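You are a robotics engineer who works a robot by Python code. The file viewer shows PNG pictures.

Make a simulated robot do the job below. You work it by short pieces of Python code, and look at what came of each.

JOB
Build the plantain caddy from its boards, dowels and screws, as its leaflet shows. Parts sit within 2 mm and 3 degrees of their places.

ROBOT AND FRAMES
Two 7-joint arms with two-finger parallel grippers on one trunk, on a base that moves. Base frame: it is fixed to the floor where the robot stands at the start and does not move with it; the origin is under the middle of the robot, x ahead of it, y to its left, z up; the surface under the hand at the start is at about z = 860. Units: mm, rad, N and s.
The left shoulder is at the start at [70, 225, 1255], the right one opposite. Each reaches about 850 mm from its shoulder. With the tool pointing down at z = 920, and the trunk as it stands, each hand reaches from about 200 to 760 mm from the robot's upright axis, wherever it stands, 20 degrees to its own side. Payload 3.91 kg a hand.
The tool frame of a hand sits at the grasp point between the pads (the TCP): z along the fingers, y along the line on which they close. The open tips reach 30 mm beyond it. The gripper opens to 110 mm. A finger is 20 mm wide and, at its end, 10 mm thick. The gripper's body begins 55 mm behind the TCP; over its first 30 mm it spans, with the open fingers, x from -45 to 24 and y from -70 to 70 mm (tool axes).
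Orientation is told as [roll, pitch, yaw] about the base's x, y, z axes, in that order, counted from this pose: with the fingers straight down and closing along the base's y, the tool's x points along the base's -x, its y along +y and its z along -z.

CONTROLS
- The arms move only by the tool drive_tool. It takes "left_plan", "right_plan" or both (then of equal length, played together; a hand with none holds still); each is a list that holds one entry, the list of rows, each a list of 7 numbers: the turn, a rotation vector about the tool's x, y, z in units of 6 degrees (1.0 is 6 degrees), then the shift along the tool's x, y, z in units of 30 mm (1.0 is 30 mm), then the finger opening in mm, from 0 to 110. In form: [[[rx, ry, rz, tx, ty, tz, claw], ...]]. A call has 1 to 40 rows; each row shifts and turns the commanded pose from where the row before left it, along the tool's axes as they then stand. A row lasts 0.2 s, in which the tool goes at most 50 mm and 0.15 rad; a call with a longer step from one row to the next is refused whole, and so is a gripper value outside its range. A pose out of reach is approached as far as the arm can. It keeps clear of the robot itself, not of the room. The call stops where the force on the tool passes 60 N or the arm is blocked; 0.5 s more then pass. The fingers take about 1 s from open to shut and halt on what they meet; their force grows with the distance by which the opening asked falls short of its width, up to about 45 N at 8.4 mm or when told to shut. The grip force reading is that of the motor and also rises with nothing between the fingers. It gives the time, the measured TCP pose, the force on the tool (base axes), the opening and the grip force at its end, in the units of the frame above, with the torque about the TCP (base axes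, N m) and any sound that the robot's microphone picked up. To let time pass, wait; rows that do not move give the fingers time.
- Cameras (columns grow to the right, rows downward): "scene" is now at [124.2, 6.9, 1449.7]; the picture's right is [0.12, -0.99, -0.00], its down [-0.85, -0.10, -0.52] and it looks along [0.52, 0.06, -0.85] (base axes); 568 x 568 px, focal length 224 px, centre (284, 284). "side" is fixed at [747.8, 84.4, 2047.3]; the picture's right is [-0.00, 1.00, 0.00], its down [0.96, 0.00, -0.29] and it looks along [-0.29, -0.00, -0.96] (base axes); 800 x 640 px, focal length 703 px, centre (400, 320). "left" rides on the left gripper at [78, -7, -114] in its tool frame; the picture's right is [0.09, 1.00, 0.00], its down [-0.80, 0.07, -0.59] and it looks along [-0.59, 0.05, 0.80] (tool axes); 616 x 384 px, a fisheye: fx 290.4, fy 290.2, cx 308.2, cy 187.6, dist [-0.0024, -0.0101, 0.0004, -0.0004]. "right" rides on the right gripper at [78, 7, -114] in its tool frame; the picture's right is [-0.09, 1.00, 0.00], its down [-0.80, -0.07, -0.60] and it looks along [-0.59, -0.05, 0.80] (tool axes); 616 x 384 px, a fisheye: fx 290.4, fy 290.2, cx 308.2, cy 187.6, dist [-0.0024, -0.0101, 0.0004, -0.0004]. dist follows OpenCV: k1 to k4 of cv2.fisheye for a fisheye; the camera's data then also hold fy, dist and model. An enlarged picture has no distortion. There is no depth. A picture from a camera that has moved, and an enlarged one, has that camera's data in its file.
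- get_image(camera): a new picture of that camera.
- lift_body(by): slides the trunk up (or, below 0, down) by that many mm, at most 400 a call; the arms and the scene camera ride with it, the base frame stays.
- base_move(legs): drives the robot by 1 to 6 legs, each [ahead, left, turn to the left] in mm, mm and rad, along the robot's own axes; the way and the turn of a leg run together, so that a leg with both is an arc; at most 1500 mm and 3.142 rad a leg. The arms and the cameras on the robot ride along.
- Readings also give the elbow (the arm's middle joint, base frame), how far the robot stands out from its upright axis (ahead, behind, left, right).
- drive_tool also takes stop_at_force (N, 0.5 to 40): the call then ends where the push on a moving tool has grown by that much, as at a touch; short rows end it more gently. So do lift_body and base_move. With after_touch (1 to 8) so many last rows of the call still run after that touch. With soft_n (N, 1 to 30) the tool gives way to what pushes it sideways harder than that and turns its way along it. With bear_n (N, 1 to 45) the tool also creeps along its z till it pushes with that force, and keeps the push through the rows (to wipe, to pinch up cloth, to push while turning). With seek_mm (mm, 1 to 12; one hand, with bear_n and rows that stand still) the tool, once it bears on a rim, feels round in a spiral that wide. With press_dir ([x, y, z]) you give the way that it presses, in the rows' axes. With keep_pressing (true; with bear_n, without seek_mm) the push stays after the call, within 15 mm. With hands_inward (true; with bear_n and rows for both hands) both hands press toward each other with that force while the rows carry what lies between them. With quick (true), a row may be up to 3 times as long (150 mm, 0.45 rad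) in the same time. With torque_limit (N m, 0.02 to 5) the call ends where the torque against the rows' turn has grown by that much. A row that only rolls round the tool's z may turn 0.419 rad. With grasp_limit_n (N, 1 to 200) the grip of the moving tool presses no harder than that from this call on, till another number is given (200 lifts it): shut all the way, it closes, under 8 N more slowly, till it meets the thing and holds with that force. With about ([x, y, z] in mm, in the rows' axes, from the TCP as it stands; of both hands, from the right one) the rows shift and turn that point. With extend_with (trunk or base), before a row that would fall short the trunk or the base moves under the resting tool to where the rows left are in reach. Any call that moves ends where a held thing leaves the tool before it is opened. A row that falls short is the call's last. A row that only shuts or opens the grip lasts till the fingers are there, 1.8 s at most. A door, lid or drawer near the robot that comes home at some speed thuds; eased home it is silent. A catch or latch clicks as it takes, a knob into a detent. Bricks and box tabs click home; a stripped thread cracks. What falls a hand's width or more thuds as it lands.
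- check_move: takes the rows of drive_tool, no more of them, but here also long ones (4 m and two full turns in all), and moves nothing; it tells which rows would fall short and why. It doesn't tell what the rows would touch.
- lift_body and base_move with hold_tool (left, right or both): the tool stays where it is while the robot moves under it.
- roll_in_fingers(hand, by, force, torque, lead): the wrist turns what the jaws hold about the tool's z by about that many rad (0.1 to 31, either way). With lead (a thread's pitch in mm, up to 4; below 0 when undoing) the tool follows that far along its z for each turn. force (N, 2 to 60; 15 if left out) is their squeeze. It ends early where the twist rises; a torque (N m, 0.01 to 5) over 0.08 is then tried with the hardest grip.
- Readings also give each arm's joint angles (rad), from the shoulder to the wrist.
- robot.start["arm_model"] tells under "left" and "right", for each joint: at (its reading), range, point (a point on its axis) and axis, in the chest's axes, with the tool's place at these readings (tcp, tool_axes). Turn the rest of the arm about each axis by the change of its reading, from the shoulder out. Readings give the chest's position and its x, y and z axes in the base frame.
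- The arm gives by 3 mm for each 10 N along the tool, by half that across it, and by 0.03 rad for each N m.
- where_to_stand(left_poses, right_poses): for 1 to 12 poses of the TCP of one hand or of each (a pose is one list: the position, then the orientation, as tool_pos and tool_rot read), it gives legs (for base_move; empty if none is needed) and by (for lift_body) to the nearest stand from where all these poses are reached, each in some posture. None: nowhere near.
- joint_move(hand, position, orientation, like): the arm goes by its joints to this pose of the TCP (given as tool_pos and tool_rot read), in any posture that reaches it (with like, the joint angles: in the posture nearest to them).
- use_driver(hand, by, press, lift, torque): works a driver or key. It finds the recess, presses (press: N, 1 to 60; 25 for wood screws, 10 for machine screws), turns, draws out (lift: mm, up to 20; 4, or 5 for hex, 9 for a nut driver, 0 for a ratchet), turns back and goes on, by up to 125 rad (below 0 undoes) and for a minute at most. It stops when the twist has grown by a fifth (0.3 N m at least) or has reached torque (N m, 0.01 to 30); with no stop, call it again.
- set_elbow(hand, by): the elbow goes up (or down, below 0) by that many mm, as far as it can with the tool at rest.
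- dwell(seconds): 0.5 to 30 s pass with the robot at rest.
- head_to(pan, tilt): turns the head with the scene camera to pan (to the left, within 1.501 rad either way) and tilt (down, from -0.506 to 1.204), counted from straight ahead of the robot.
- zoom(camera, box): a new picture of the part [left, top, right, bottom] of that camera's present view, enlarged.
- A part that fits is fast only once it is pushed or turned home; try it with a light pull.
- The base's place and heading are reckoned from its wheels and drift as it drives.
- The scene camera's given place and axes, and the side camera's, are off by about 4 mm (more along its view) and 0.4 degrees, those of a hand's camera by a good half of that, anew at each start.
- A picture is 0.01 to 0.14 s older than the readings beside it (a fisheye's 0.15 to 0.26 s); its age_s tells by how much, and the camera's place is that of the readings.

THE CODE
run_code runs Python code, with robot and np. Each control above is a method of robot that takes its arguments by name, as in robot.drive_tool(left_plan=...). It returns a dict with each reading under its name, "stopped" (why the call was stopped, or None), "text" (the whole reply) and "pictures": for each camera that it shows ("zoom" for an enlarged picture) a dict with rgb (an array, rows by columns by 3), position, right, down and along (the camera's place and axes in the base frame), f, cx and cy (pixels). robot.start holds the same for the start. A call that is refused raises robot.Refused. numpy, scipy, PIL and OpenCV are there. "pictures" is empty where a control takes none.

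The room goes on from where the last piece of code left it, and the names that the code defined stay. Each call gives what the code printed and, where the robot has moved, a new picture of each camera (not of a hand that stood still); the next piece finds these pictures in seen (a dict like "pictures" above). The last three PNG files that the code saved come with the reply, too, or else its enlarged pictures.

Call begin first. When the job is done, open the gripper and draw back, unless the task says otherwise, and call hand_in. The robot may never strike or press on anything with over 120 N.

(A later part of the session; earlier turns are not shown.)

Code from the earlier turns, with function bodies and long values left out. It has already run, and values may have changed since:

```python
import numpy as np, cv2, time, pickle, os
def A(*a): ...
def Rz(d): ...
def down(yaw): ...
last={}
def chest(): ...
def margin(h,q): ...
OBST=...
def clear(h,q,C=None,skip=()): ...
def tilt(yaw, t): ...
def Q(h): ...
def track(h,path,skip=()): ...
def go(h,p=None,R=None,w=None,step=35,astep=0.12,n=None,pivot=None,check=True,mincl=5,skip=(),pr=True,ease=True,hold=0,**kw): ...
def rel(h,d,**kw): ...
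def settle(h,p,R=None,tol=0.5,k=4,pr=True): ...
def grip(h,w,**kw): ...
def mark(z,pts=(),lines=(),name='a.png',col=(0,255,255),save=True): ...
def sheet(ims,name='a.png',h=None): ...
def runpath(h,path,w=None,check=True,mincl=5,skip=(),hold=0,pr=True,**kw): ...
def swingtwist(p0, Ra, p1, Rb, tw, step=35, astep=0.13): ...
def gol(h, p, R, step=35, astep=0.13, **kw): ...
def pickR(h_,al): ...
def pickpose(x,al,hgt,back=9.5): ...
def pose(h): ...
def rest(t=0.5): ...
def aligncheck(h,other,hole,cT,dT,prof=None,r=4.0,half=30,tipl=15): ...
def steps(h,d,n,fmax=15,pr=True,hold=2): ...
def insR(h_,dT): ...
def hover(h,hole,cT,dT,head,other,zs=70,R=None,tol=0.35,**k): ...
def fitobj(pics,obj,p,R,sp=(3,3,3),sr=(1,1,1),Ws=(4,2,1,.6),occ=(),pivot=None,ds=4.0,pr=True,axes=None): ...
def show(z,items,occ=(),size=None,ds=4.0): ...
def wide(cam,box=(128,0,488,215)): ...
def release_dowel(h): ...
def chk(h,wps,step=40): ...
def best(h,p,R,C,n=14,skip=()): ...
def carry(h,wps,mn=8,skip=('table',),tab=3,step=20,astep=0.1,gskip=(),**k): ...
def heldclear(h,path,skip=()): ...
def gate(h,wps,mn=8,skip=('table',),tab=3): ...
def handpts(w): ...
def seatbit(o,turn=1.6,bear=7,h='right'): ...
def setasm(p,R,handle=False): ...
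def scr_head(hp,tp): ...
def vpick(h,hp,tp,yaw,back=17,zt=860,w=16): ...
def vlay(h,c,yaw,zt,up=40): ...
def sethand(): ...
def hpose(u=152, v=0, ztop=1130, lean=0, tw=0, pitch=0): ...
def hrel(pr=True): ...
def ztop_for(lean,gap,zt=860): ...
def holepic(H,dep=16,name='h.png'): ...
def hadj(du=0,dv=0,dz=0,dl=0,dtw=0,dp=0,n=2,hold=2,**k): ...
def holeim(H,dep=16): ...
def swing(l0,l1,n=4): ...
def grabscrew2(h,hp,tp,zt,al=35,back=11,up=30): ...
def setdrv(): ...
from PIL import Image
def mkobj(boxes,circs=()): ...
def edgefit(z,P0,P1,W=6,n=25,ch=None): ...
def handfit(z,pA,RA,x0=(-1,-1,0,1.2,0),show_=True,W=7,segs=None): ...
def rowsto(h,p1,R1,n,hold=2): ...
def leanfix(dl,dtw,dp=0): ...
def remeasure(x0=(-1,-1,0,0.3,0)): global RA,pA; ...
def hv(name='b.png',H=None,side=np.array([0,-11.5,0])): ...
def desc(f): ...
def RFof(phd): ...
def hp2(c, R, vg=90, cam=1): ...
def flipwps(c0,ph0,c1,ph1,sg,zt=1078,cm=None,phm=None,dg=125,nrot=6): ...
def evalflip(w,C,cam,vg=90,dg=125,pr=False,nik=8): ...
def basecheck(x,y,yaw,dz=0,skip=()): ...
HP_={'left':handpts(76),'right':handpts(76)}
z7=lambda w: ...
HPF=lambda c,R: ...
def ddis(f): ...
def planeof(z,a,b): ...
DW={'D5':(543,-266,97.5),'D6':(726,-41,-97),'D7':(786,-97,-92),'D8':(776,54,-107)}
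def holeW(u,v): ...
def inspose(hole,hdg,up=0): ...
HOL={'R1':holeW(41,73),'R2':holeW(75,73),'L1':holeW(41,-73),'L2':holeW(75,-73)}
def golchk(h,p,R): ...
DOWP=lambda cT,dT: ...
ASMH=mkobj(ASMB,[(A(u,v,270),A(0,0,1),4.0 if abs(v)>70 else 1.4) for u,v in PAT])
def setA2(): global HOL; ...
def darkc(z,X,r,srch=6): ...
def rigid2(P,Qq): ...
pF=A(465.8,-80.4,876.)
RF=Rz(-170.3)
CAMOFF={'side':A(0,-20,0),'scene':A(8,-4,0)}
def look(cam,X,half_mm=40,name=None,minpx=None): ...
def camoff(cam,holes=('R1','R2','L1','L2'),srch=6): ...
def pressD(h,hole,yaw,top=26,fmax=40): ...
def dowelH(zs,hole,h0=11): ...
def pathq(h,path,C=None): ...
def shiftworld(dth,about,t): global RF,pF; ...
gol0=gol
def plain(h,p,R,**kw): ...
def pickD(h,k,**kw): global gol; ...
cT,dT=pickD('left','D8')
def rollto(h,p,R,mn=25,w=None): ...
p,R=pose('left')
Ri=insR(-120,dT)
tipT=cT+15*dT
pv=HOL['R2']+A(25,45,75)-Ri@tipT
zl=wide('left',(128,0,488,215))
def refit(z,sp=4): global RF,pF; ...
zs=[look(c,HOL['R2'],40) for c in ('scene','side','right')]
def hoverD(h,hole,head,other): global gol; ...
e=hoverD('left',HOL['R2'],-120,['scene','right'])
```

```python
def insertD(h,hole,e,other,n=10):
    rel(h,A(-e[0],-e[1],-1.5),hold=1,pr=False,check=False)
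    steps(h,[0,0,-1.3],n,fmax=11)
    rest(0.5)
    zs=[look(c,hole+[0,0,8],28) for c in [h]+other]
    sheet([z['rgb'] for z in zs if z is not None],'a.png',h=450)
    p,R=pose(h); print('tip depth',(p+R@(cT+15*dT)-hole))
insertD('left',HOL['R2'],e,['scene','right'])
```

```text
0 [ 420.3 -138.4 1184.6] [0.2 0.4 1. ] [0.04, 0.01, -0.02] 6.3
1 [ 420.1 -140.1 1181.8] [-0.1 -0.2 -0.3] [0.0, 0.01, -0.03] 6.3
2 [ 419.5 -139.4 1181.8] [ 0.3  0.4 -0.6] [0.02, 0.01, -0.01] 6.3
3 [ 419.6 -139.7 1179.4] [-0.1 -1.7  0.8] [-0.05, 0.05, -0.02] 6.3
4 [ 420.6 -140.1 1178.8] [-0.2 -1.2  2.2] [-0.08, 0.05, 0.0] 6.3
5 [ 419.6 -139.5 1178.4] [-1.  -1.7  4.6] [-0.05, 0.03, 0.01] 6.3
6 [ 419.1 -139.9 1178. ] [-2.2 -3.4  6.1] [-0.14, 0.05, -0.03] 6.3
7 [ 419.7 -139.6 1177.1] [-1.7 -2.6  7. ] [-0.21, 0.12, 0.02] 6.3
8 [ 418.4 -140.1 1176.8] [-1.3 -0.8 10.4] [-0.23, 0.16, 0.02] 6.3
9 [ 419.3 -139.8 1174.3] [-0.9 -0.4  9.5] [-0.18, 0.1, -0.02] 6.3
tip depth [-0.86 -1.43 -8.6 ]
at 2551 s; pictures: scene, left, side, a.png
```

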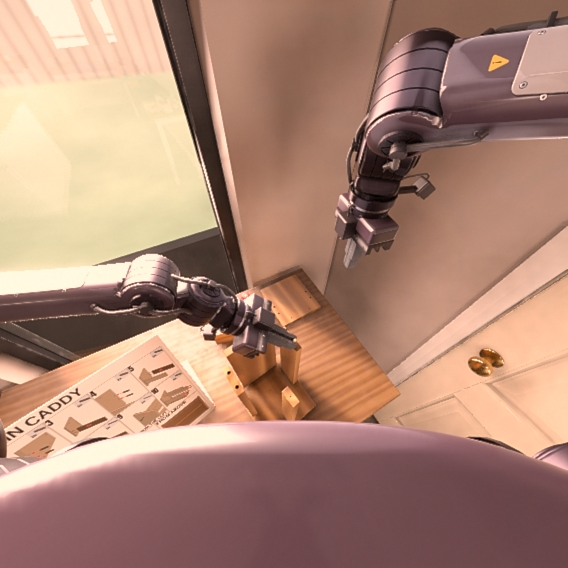

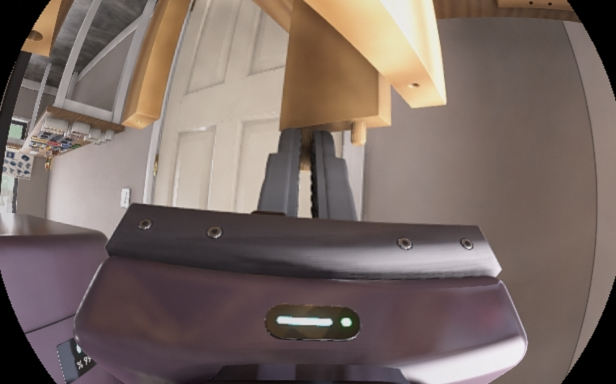

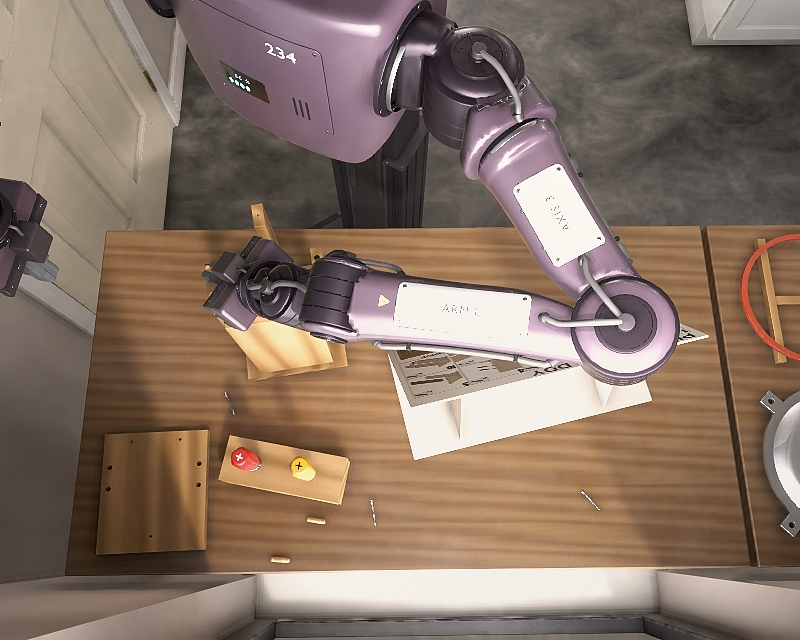

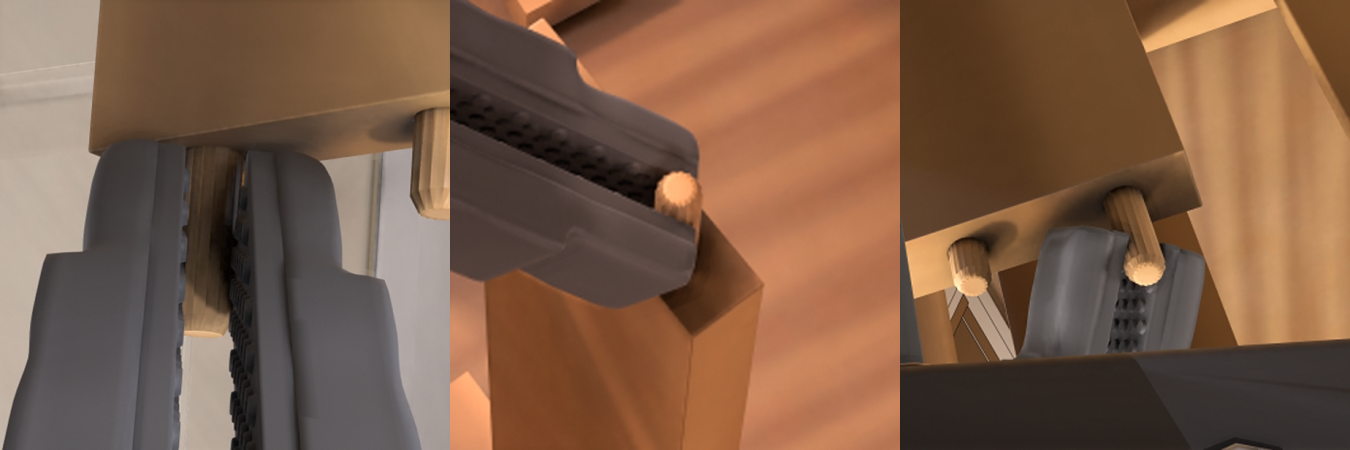

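```python
release_dowel('left'); HP_['left']=handpts(20)
OBST['dowels']=(pF+RF@A(58,0,283),RF.copy(),A(22,78,13))
p,R=pose('left')
go('left',p+A(25,30,35),R,skip=('dowels',))
carry('left',[(A(560,10,1300),R)])
rollto('left',A(700,20,1240),pickR(-92,42),w=30); HP_['left']=handpts(30)
HP_['right']=handpts(0)
for yaw in (100,85):
    print(yaw); chk('right',[(HOL['R2']+A(0,0,81),down(yaw)),(HOL['R2']+A(0,0,40),down(yaw))])
    print(gate('right',[(HOL['R2']+A(0,0,81),down(yaw))],mn=5))
```

```text
left p [ 449.1  -99.1 1242.1] z [-0.372, -0.644, -0.668] y [0.868, -0.496, -0.005] F [-0.9, 0.5, 0.5] M [0.01, -0.02, 0.0] w 20.2 g 0.1 | q [1.79, 1.22, -1.75, 2.41, -0.72, 0.38, 1.32] el [520.0, 362.0, 1432.0] 
gate ([(45, 'dowels'), (71, 'botb'), (71, 'chest')], 1217)
left p [ 560.1   10.  1300.4] z [-0.373, -0.645, -0.667] y [0.868, -0.496, -0.006] F [0.1, -0.7, -0.2] M [-0.01, 0.03, 0.01] w 20.2 g 0.0 | q [1.91, 1.46, -1.63, 2.13, -1.14, 0.81, 0.92] el [465.0, 413.0, 1426.0] 
[(True, 0.15, np.float64(-2.8001941126111083), 4, (126, 'pane'), {'ok': True, 'cl': (123, 'pane16'), 'sc': 159, 'mg': 0.33}), (False, np.float64(0.020000000000000018), np.float64(-3.482991194568478), -4, (126, 'pane'), {'ok': False, 'cl': (-45, 'pane16'), 'sc': 157, 'mg': 0.02})]
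left p [ 702.    18.7 1239.7] z [-0.024, -0.666, -0.745] y [-0.999, 0.039, -0.004] F [-0.3, 0.2, -0.3] M [0.01, 0.04, 0.02] w 30.2 g 0.0 | q [1.96, 1.37, -1.9, 1.86, -0.96, 0.5, -2.06] el [485.0, 397.0, 1431.0] 
100
7 every row is in reach {'ok': True, 'cl': (67, 'dowels16'), 'sc': 43, 'mg': 0.27}
([(25, 'dowels'), (51, 'rail1'), (54, 'chest')], 1197)
85
7 every row is in reach {'ok': True, 'cl': (67, 'dowels16'), 'sc': 43, 'mg': 0.26}
([(25, 'dowels'), (51, 'chest'), (51, 'rail1')], 1197)
at 2564 s; pictures: scene, left, side
```

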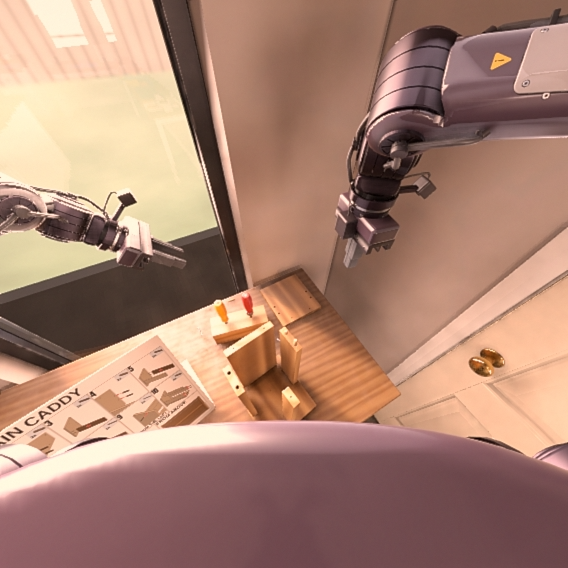

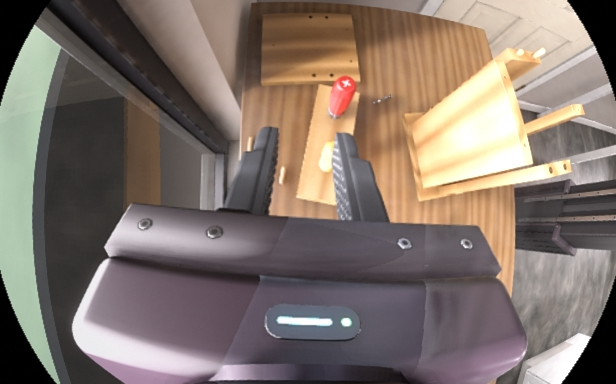

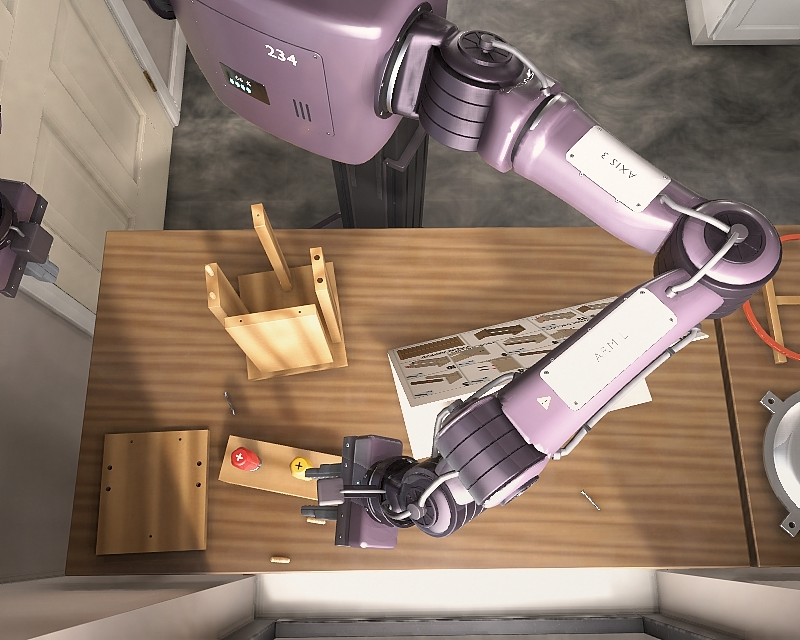

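```python
def pressD(h,hole,yaw,top=26,fmax=40.5,up=18):
    if up: rel(h,[0,0,up],pr=False,skip=('dowels',))
    go(h,hole+A(0,0,30+top+25),down(yaw),w=0,pr=False)
    go(h,hole+A(0,0,30+top+3),down(yaw),step=10,hold=1,pr=False)
    settle(h,hole+A(0,0,30+top+3),pr=False,tol=1)
    log=[]
    for i in range(24):
        steps(h,[0,0,-1.8],1,pr=False,fmax=99); F=np.array(last[h+'_force'])
        log.append((float(round(pose(h)[0][2]-30-hole[2],1)),float(F[2]),float(round(np.hypot(*F[:2]),1))))
        if np.linalg.norm(F)>fmax or last['stopped']: break
    print('press',log)
    rel(h,[0,0,40],pr=False,step=8)
pressD('right',HOL['R2'],95,up=0)
go('right',A(465,-300,1300),down(82))
OBST['dowels']=(pF+RF@A(58,0,276),RF.copy(),A(22,78,6))
z1=look('scene',(HOL['R1']+HOL['R2'])/2,35); z2=look('right',(HOL['R1']+HOL['R2'])/2,35)
sheet([z1['rgb'],z2['rgb']],'b.png',h=500)
pp,Rp=pickpose(A(*DW['D7']),42,25,9)
carry('left',[(A(775,-35,1170),Rp),(A(pp[0],pp[1],1030),Rp)]); print(clear('left',Q('left')))
chk('left',[(pp-[0,0,25],Rp)])
```

```text
press [(26.2, 1.1, 0.2), (25.2, -0.3, 0.4), (23.3, 0.2, 0.3), (23.2, 3.9, 1.7), (23.1, 9.7, 1.0), (21.7, 12.0, 1.3), (22.5, 13.7, 2.3), (21.1, 16.3, 2.5), (20.3, 16.9, 2.4), (18.3, 19.8, 1.0), (17.9, 21.0, 2.4), (15.2, 25.7, 2.6), (15.0, 27.1, 2.7), (14.5, 30.0, 2.5), (14.0, 31.6, 2.5), (13.0, 33.0, 1.6), (12.3, 35.9, 1.7), (10.7, 35.9, 1.9), (10.4, 40.9, 1.7)]
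right p [ 464.7 -301.  1299.6] z [0.003, 0.004, -1.0] y [-0.99, 0.139, -0.002] F [-0.1, 0.0, 0.6] M [0.04, -0.02, 0.0] w 0.2 g 33.8 | q [2.45, 0.51, -2.12, 1.94, -1.23, 0.67, 1.01] el [191.0, -435.0, 1610.0] 
gate ([(38, 'drivers'), (40, 'pane'), (93, 'wallF')], 1001)
left p [ 787.9  -61.8 1031.3] z [-0.022, -0.668, -0.744] y [-0.999, 0.034, -0.001] F [0.0, 0.5, 0.4] M [0.0, 0.0, 0.0] w 30.2 g 0.0 | q [1.44, 0.84, -1.98, 1.22, -0.44, 0.53, -2.1] el [572.0, 267.0, 1372.0] 
(41, 'pane16')
4 every row is in reach {'ok': True, 'cl': (19, 'rack15'), 'sc': 171, 'mg': 0.58}
at 2591 s; pictures: scene, right, left, side, b.png
```

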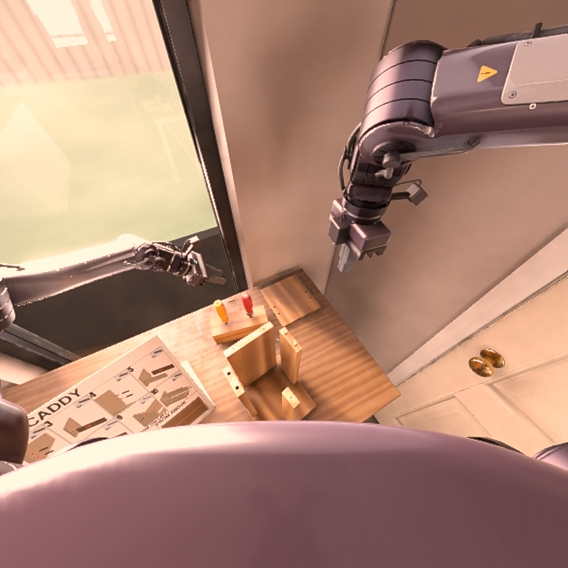

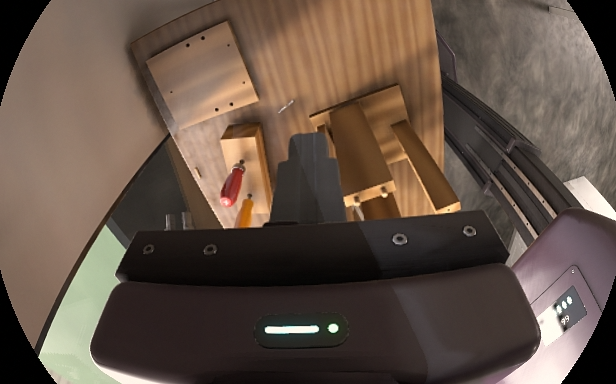

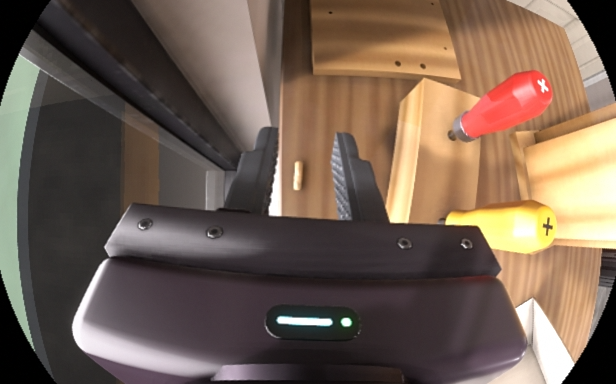

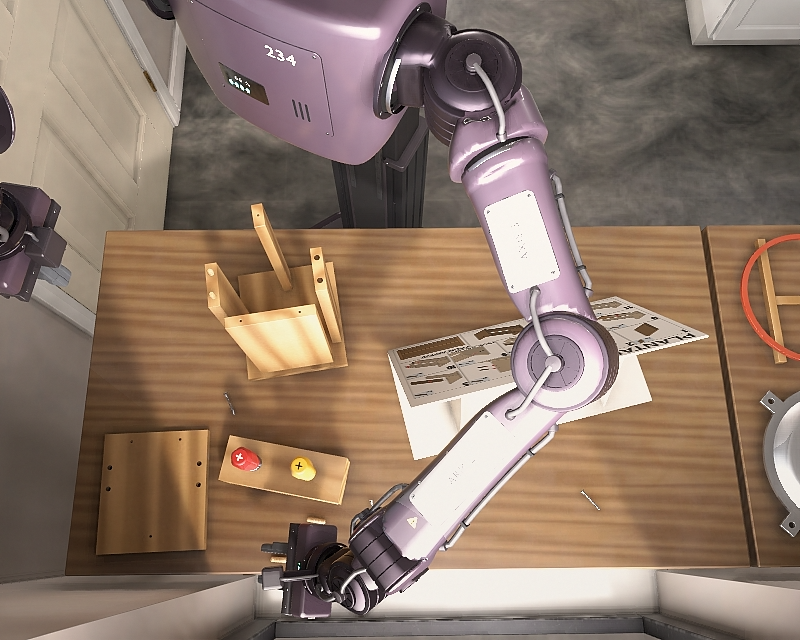

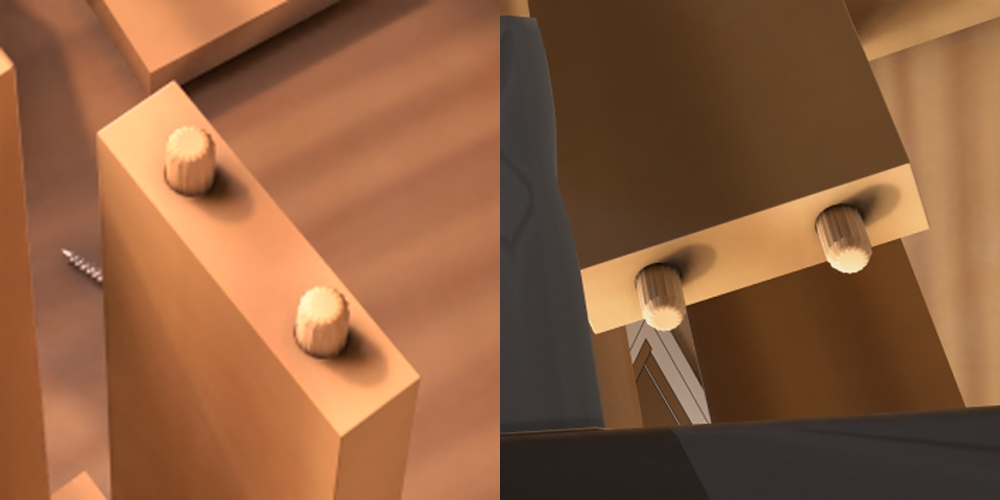

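```python
cT,dT=pickD('left','D7')
C=chest()
for hk in ('L1','L2'):
    for hdg in (-130,-145,-160,-175):
        R=insR(hdg,dT); p=HOL[hk]-R@(cT+15*dT)
        print(hk,hdg,best('left',p,R,C,n=12,skip=('dowels',)))
```

```text
gate ([(37, 'drivers'), (40, 'pane'), (78, 'rack')], 956)
left p [787.5 -63.2 983.4] z [-0.022, -0.668, -0.744] y [-0.999, 0.034, -0.001] F [-1.4, -0.8, -0.4] M [-0.02, -0.02, 0.0] w 30.2 g 0.1 | q [1.33, 0.77, -1.98, 1.09, -0.36, 0.55, -2.12] el [573.0, 250.0, 1347.0] 
dowel [786.51 -83.5  -92.32] 0.95
  >> stopped in row 10 (left hand): the force on the tool changed by as much as was asked; the commanded pose now lies on the row's line, as far along as the tool got
in hand [-0.26 -1.18 33.57] [0.74 0.01 0.67] 0.41
left p [786.1 -61.4 935.1] z [-0.024, -0.667, -0.745] y [-0.999, 0.034, 0.002] F [0.0, -0.3, 0.4] M [0.02, 0.0, 0.0] w 5.7 g 44.7 | q [1.21, 0.67, -1.98, 0.92, -0.29, 0.6, -2.13] el [568.0, 226.0, 1315.0] 
(32, 'drivers15')
L1 -130 (0.05, [-0.66, 1.6, 0.49, 2.46, -0.89, 0.53, 0.78], (68, 'leaf18'), 46)
L1 -145 (0.02, [2.33, 1.24, -2.55, 2.34, -0.76, 0.71, 0.66], (58, 'leaf18'), 65)
L1 -160 (0.13, [2.21, 1.02, -2.44, 2.23, -0.77, 0.85, 0.5], (69, 'leaf18'), 83)
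L1 -175 (0.2, [2.15, 0.81, -2.37, 2.13, -0.84, 0.97, 0.31], (68, 'botb15'), 99)
L2 -130 None
L2 -145 (0.02, [2.32, 1.25, -2.55, 2.44, -0.72, 0.63, 0.74], (64, 'botb15'), 32)
L2 -160 (0.12, [2.22, 1.01, -2.45, 2.33, -0.7, 0.78, 0.6], (63, 'botb15'), 49)
L2 -175 (0.32, [1.82, 0.92, -1.96, 2.19, -1.1, 0.83, 0.32], (62, 'botb15'), 66)
at 2602 s; pictures: scene, left, side, a.png
```

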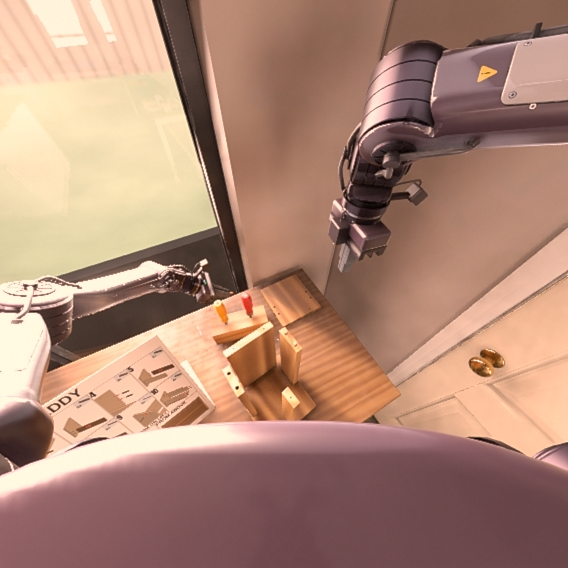

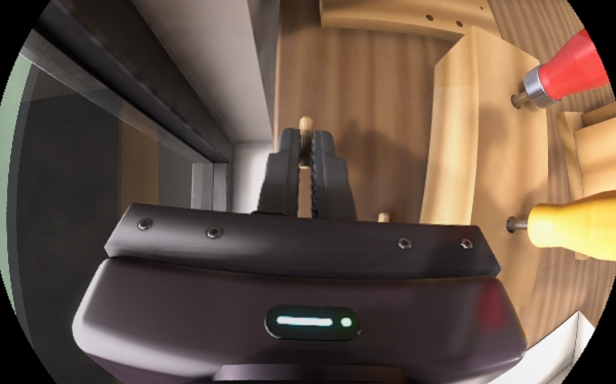

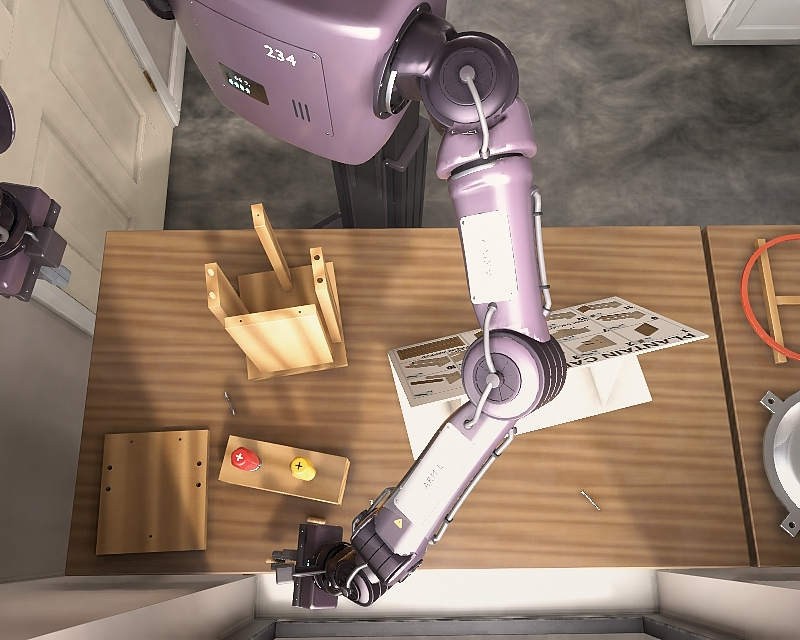

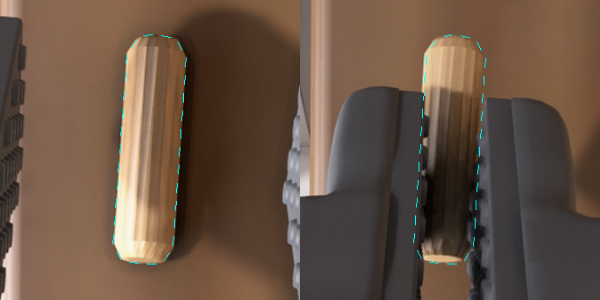

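```python
p,R=pose('left')
carry('left',[(A(783,-50,1110),R),(A(700,10,1240),R)])
Ri=insR(-175,dT); tipT=cT+15*dT
rollto('left',A(540,0,1290),Ri)
pv=HOL['L2']+A(40,5,70)-Ri@tipT
chk('left',[(pv,Ri),(HOL['L2']-Ri@tipT,Ri)])
print(gate('left',[(pv,Ri),(HOL['L2']+A(0,0,30)-Ri@tipT,Ri)]))
carry('left',[(pv,Ri)])
rest(0.7)
zs=[look(c,HOL['L2'],40) for c in ('left','scene','side','right')]
sheet([mark(z,pts=[HOL['L2'],HOL['L1']],save=False) for z in zs if z is not None],'a.png',h=450)
```

```text
gate ([(34, 'drivers'), (41, 'pane'), (41, 'rack')], 911)
left p [ 699.9   11.2 1238.1] z [-0.026, -0.667, -0.744] y [-0.999, 0.035, 0.004] F [-0.6, 0.3, -0.6] M [-0.01, 0.01, 0.0] w 5.7 g 45.0 | q [1.9, 1.35, -1.84, 1.86, -0.96, 0.48, -2.03] el [489.0, 392.0, 1431.0] 
[(True, 0.15, np.float64(-2.0206939269477493), -4, (115, 'botb'), {'ok': True, 'cl': (125, 'pane16'), 'sc': 177, 'mg': 0.02}), (False, np.float64(0.020000000000000018), np.float64(-4.262491380231837), 4, (115, 'botb'), {'ok': False, 'cl': (51, 'pane12'), 'sc': 147, 'mg': 0.02})]
left p [ 541.    -0.2 1290.4] z [-0.743, -0.063, -0.667] y [0.083, -0.997, 0.002] F [-0.1, -0.1, -0.3] M [-0.04, 0.0, -0.01] w 5.7 g 44.9 | q [2.38, 0.64, -2.45, 1.78, -1.28, 1.37, -0.19] el [525.0, 243.0, 1581.0] 
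6 every row is in reach {'ok': True, 'cl': (61, 'dowels15'), 'sc': 67, 'mg': 0.22}
([(14, 'dowels'), (26, 'rail-1'), (44, 'chest')], 1172)
gate ([(54, 'dowels'), (65, 'chest'), (66, 'rail-1')], 1212)
left p [ 444.2  -12.  1252.5] z [-0.742, -0.072, -0.667] y [0.093, -0.996, 0.004] F [0.0, 0.2, -0.4] M [0.0, 0.02, 0.03] w 5.7 g 45.2 | q [2.18, 0.91, -2.14, 2.15, -1.08, 1.09, 0.3] el [540.0, 304.0, 1513.0]
at 2615 s; pictures: scene, left, side, a.png
```

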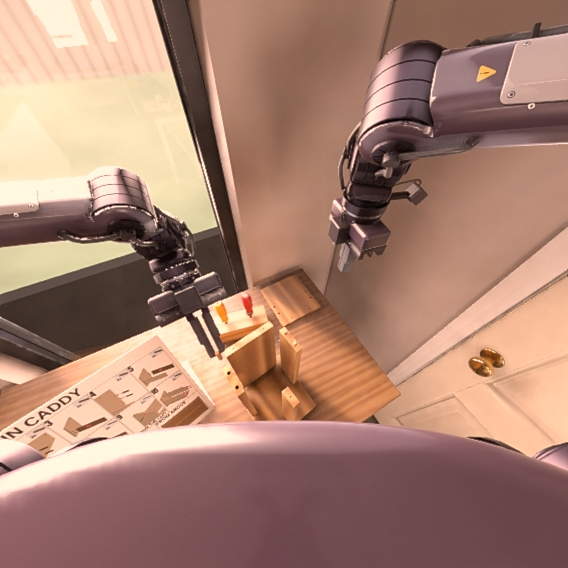

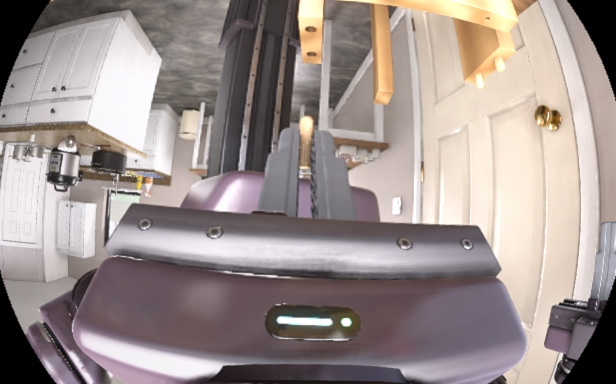

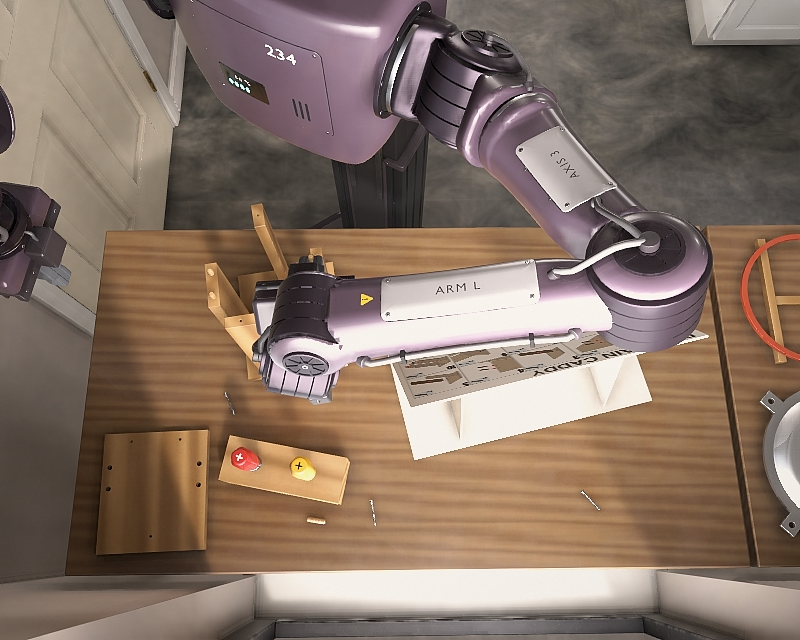

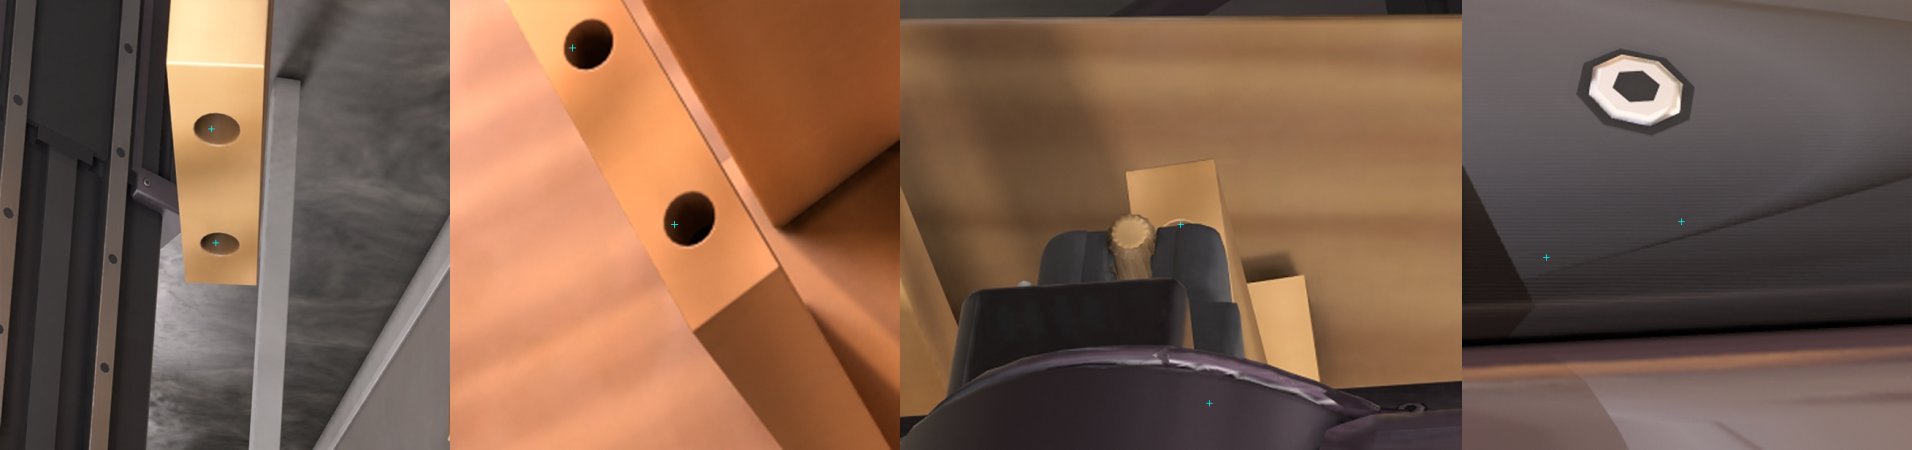

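```python
carry('right',[(A(450,-260,1260),tilt(100,35))])
camoff('scene',('L1','L2'),srch=5)
rest(0.6)
z=look('right',HOL['L2'],40); Image.fromarray(mark(z,pts=[HOL['L2'],HOL['L1']],save=False)).save('b.png')
e=hoverD('left',HOL['L2'],-175,['scene','right'])
```

```text
gate ([(111, 'dowels'), (119, 'rail1'), (136, 'botb')], 1230)
right p [ 450.5 -260.4 1258.9] z [-0.098, 0.566, -0.818] y [-0.986, -0.167, 0.002] F [0.0, -0.8, 0.8] M [0.01, 0.0, 0.01] w 0.2 g 33.1 | q [2.19, 0.76, -2.1, 1.93, -0.93, 0.89, 0.72] el [176.0, -494.0, 1532.0] 
scene [ 4.04 -7.53  0.  ] [[-0.2, -0.1], [0.3, 0.1]]
tip-hole [0.15 0.38 7.41] lean deg [0.88 0.19] score 0.55
tip-hole [-0.53 -0.12  4.42] lean deg [1.46 0.23] score 0.54
tip-hole [-0.36 -0.48  4.19] lean deg [2.07 0.23] score 0.61
tip-hole [-0.39 -0.24  4.14] lean deg [2.38 0.26] score 0.61
at 2624 s; pictures: scene, right, left, side, b.png, a.png
```

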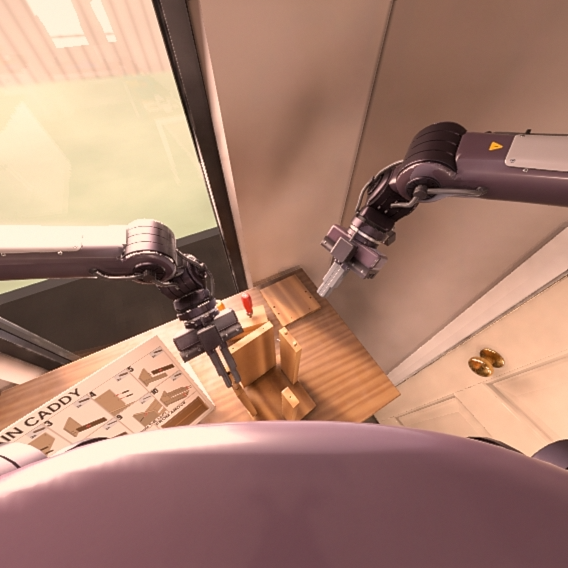

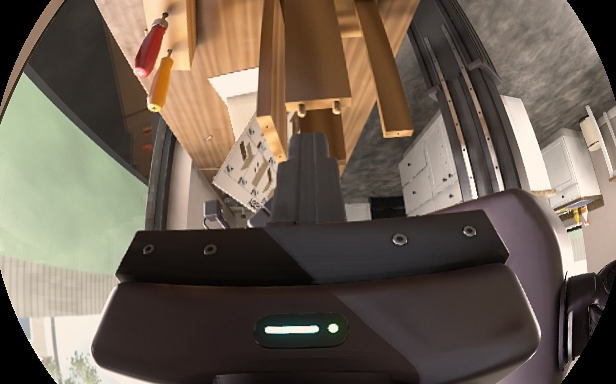

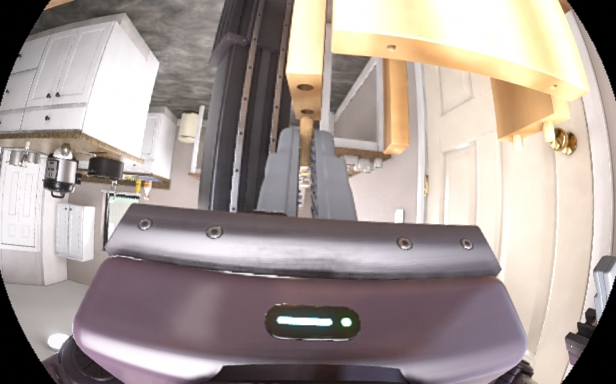

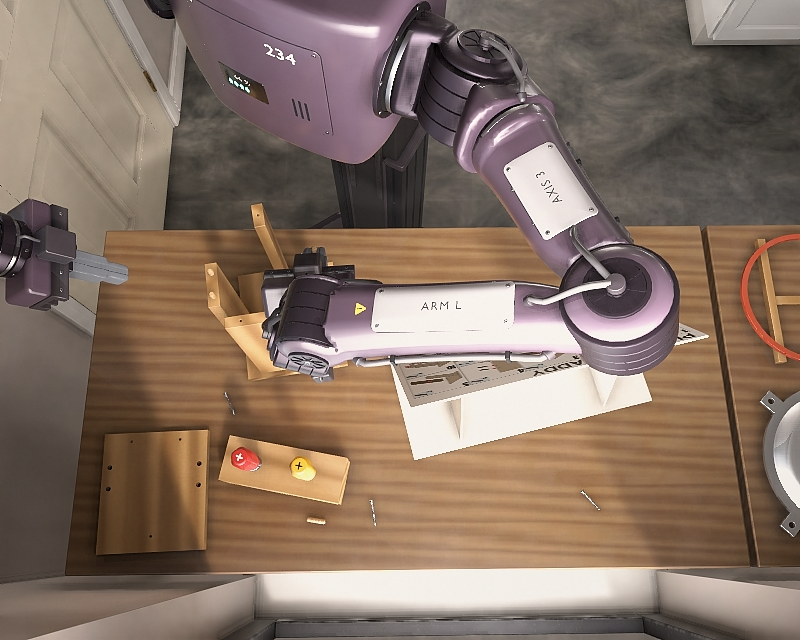

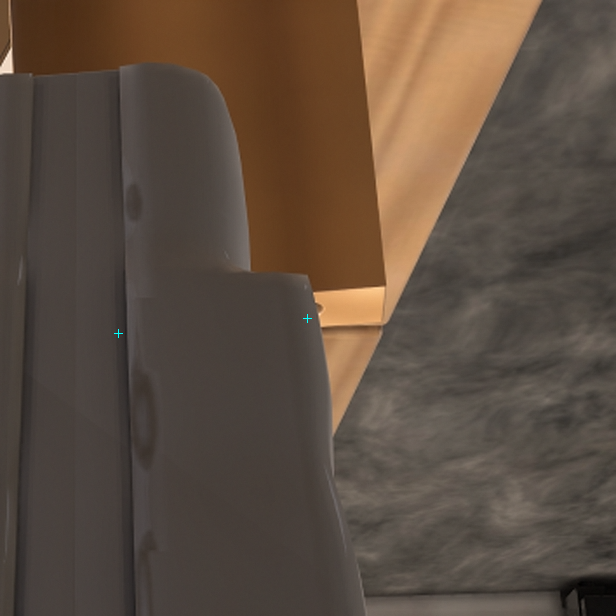

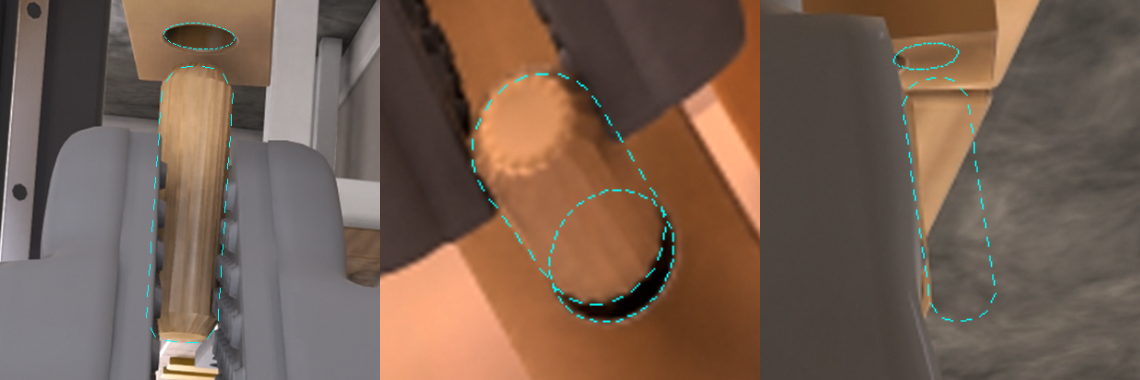

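```python
grip('right',90); HP_['right']=handpts(90); rest(0.6)
z=look('right',HOL['L2'],40); Image.fromarray(mark(z,pts=[HOL['L2'],HOL['L1']],save=False)).save('b.png')
e,d,ims=aligncheck('left',['scene'],HOL['L2'],cT,dT)
e,d,ims=aligncheck('left',['scene','right'],HOL['L2'],cT,dT); sheet(ims,'a.png')
```

```text
tip-hole [-0.43 -0.48  4.23] lean deg [1.73 0.25] score 0.66
tip-hole [-0.25 -0.31  3.97] lean deg [1.3  0.21] score 0.66
at 2627 s; pictures: scene, right, side, b.png, a.png
```

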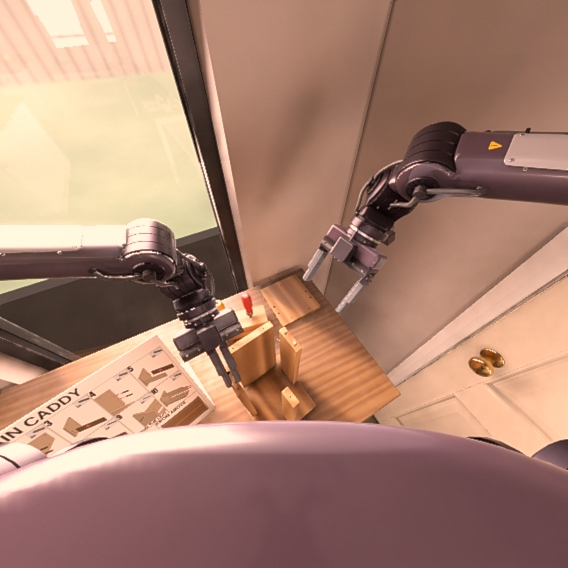

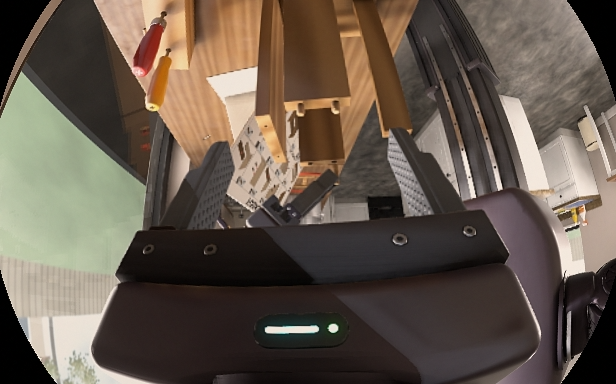

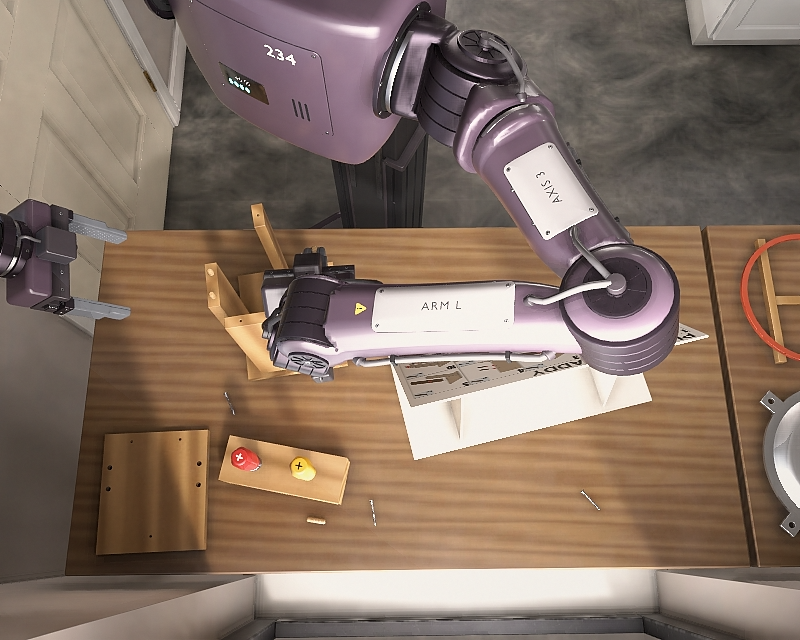

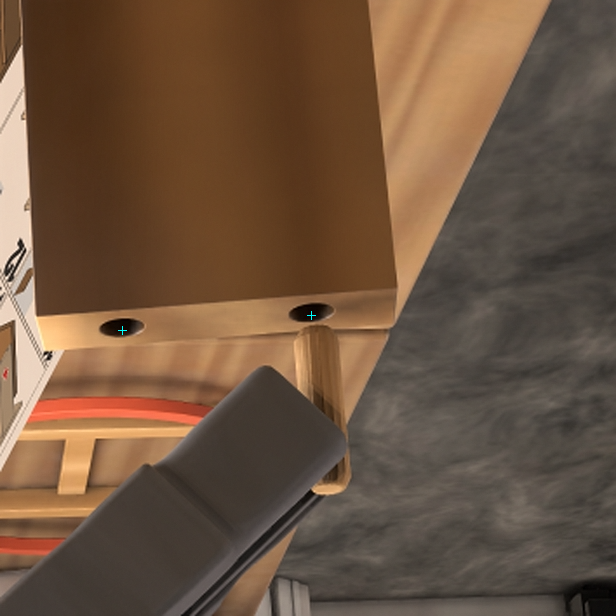

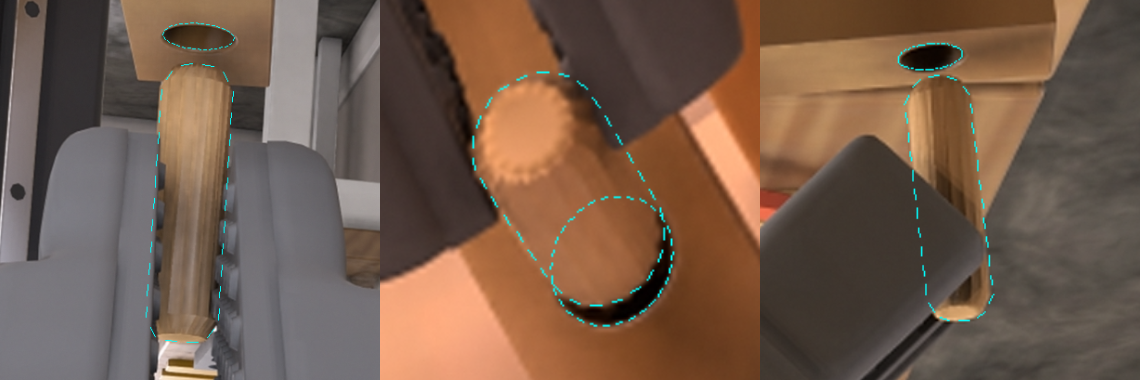

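```python
insertD('left',HOL['L2'],e,['scene','right'],n=9)
```

```text
0 [ 406.4  -15.8 1182.5] [-0.2  0.1 -0.4] [-0.02, 0.0, 0.02] 5.7
1 [ 407.7  -16.  1181.4] [-1.2  0.4  0.1] [0.0, -0.01, -0.02] 5.7
2 [ 406.6  -15.2 1179.9] [0.2 0.7 0.5] [0.01, -0.01, 0.01] 5.7
3 [ 408.   -16.  1179.4] [1.3 0.2 1.7] [-0.02, 0.07, 0.02] 5.7
4 [ 406.1  -15.  1179.3] [2.9 0.1 3.6] [-0.03, 0.04, -0.02] 5.7
5 [ 405.9  -15.3 1176.9] [ 0.6 -1.3  4.4] [0.0, 0.15, 0.03] 5.7
6 [ 405.9  -15.4 1176.5] [ 0.9 -0.1  7.1] [-0.03, 0.18, -0.02] 5.7
7 [ 405.9  -15.5 1175.8] [-1.   0.7  8.2] [0.03, 0.17, 0.01] 5.7
8 [ 404.6  -15.1 1175.9] [-2.6 -0.4  7.8] [-0.02, 0.21, -0.02] 5.7
tip depth [  0.23   1.23 -10.1 ]
at 2635 s; pictures: scene, left, side, a.png
```

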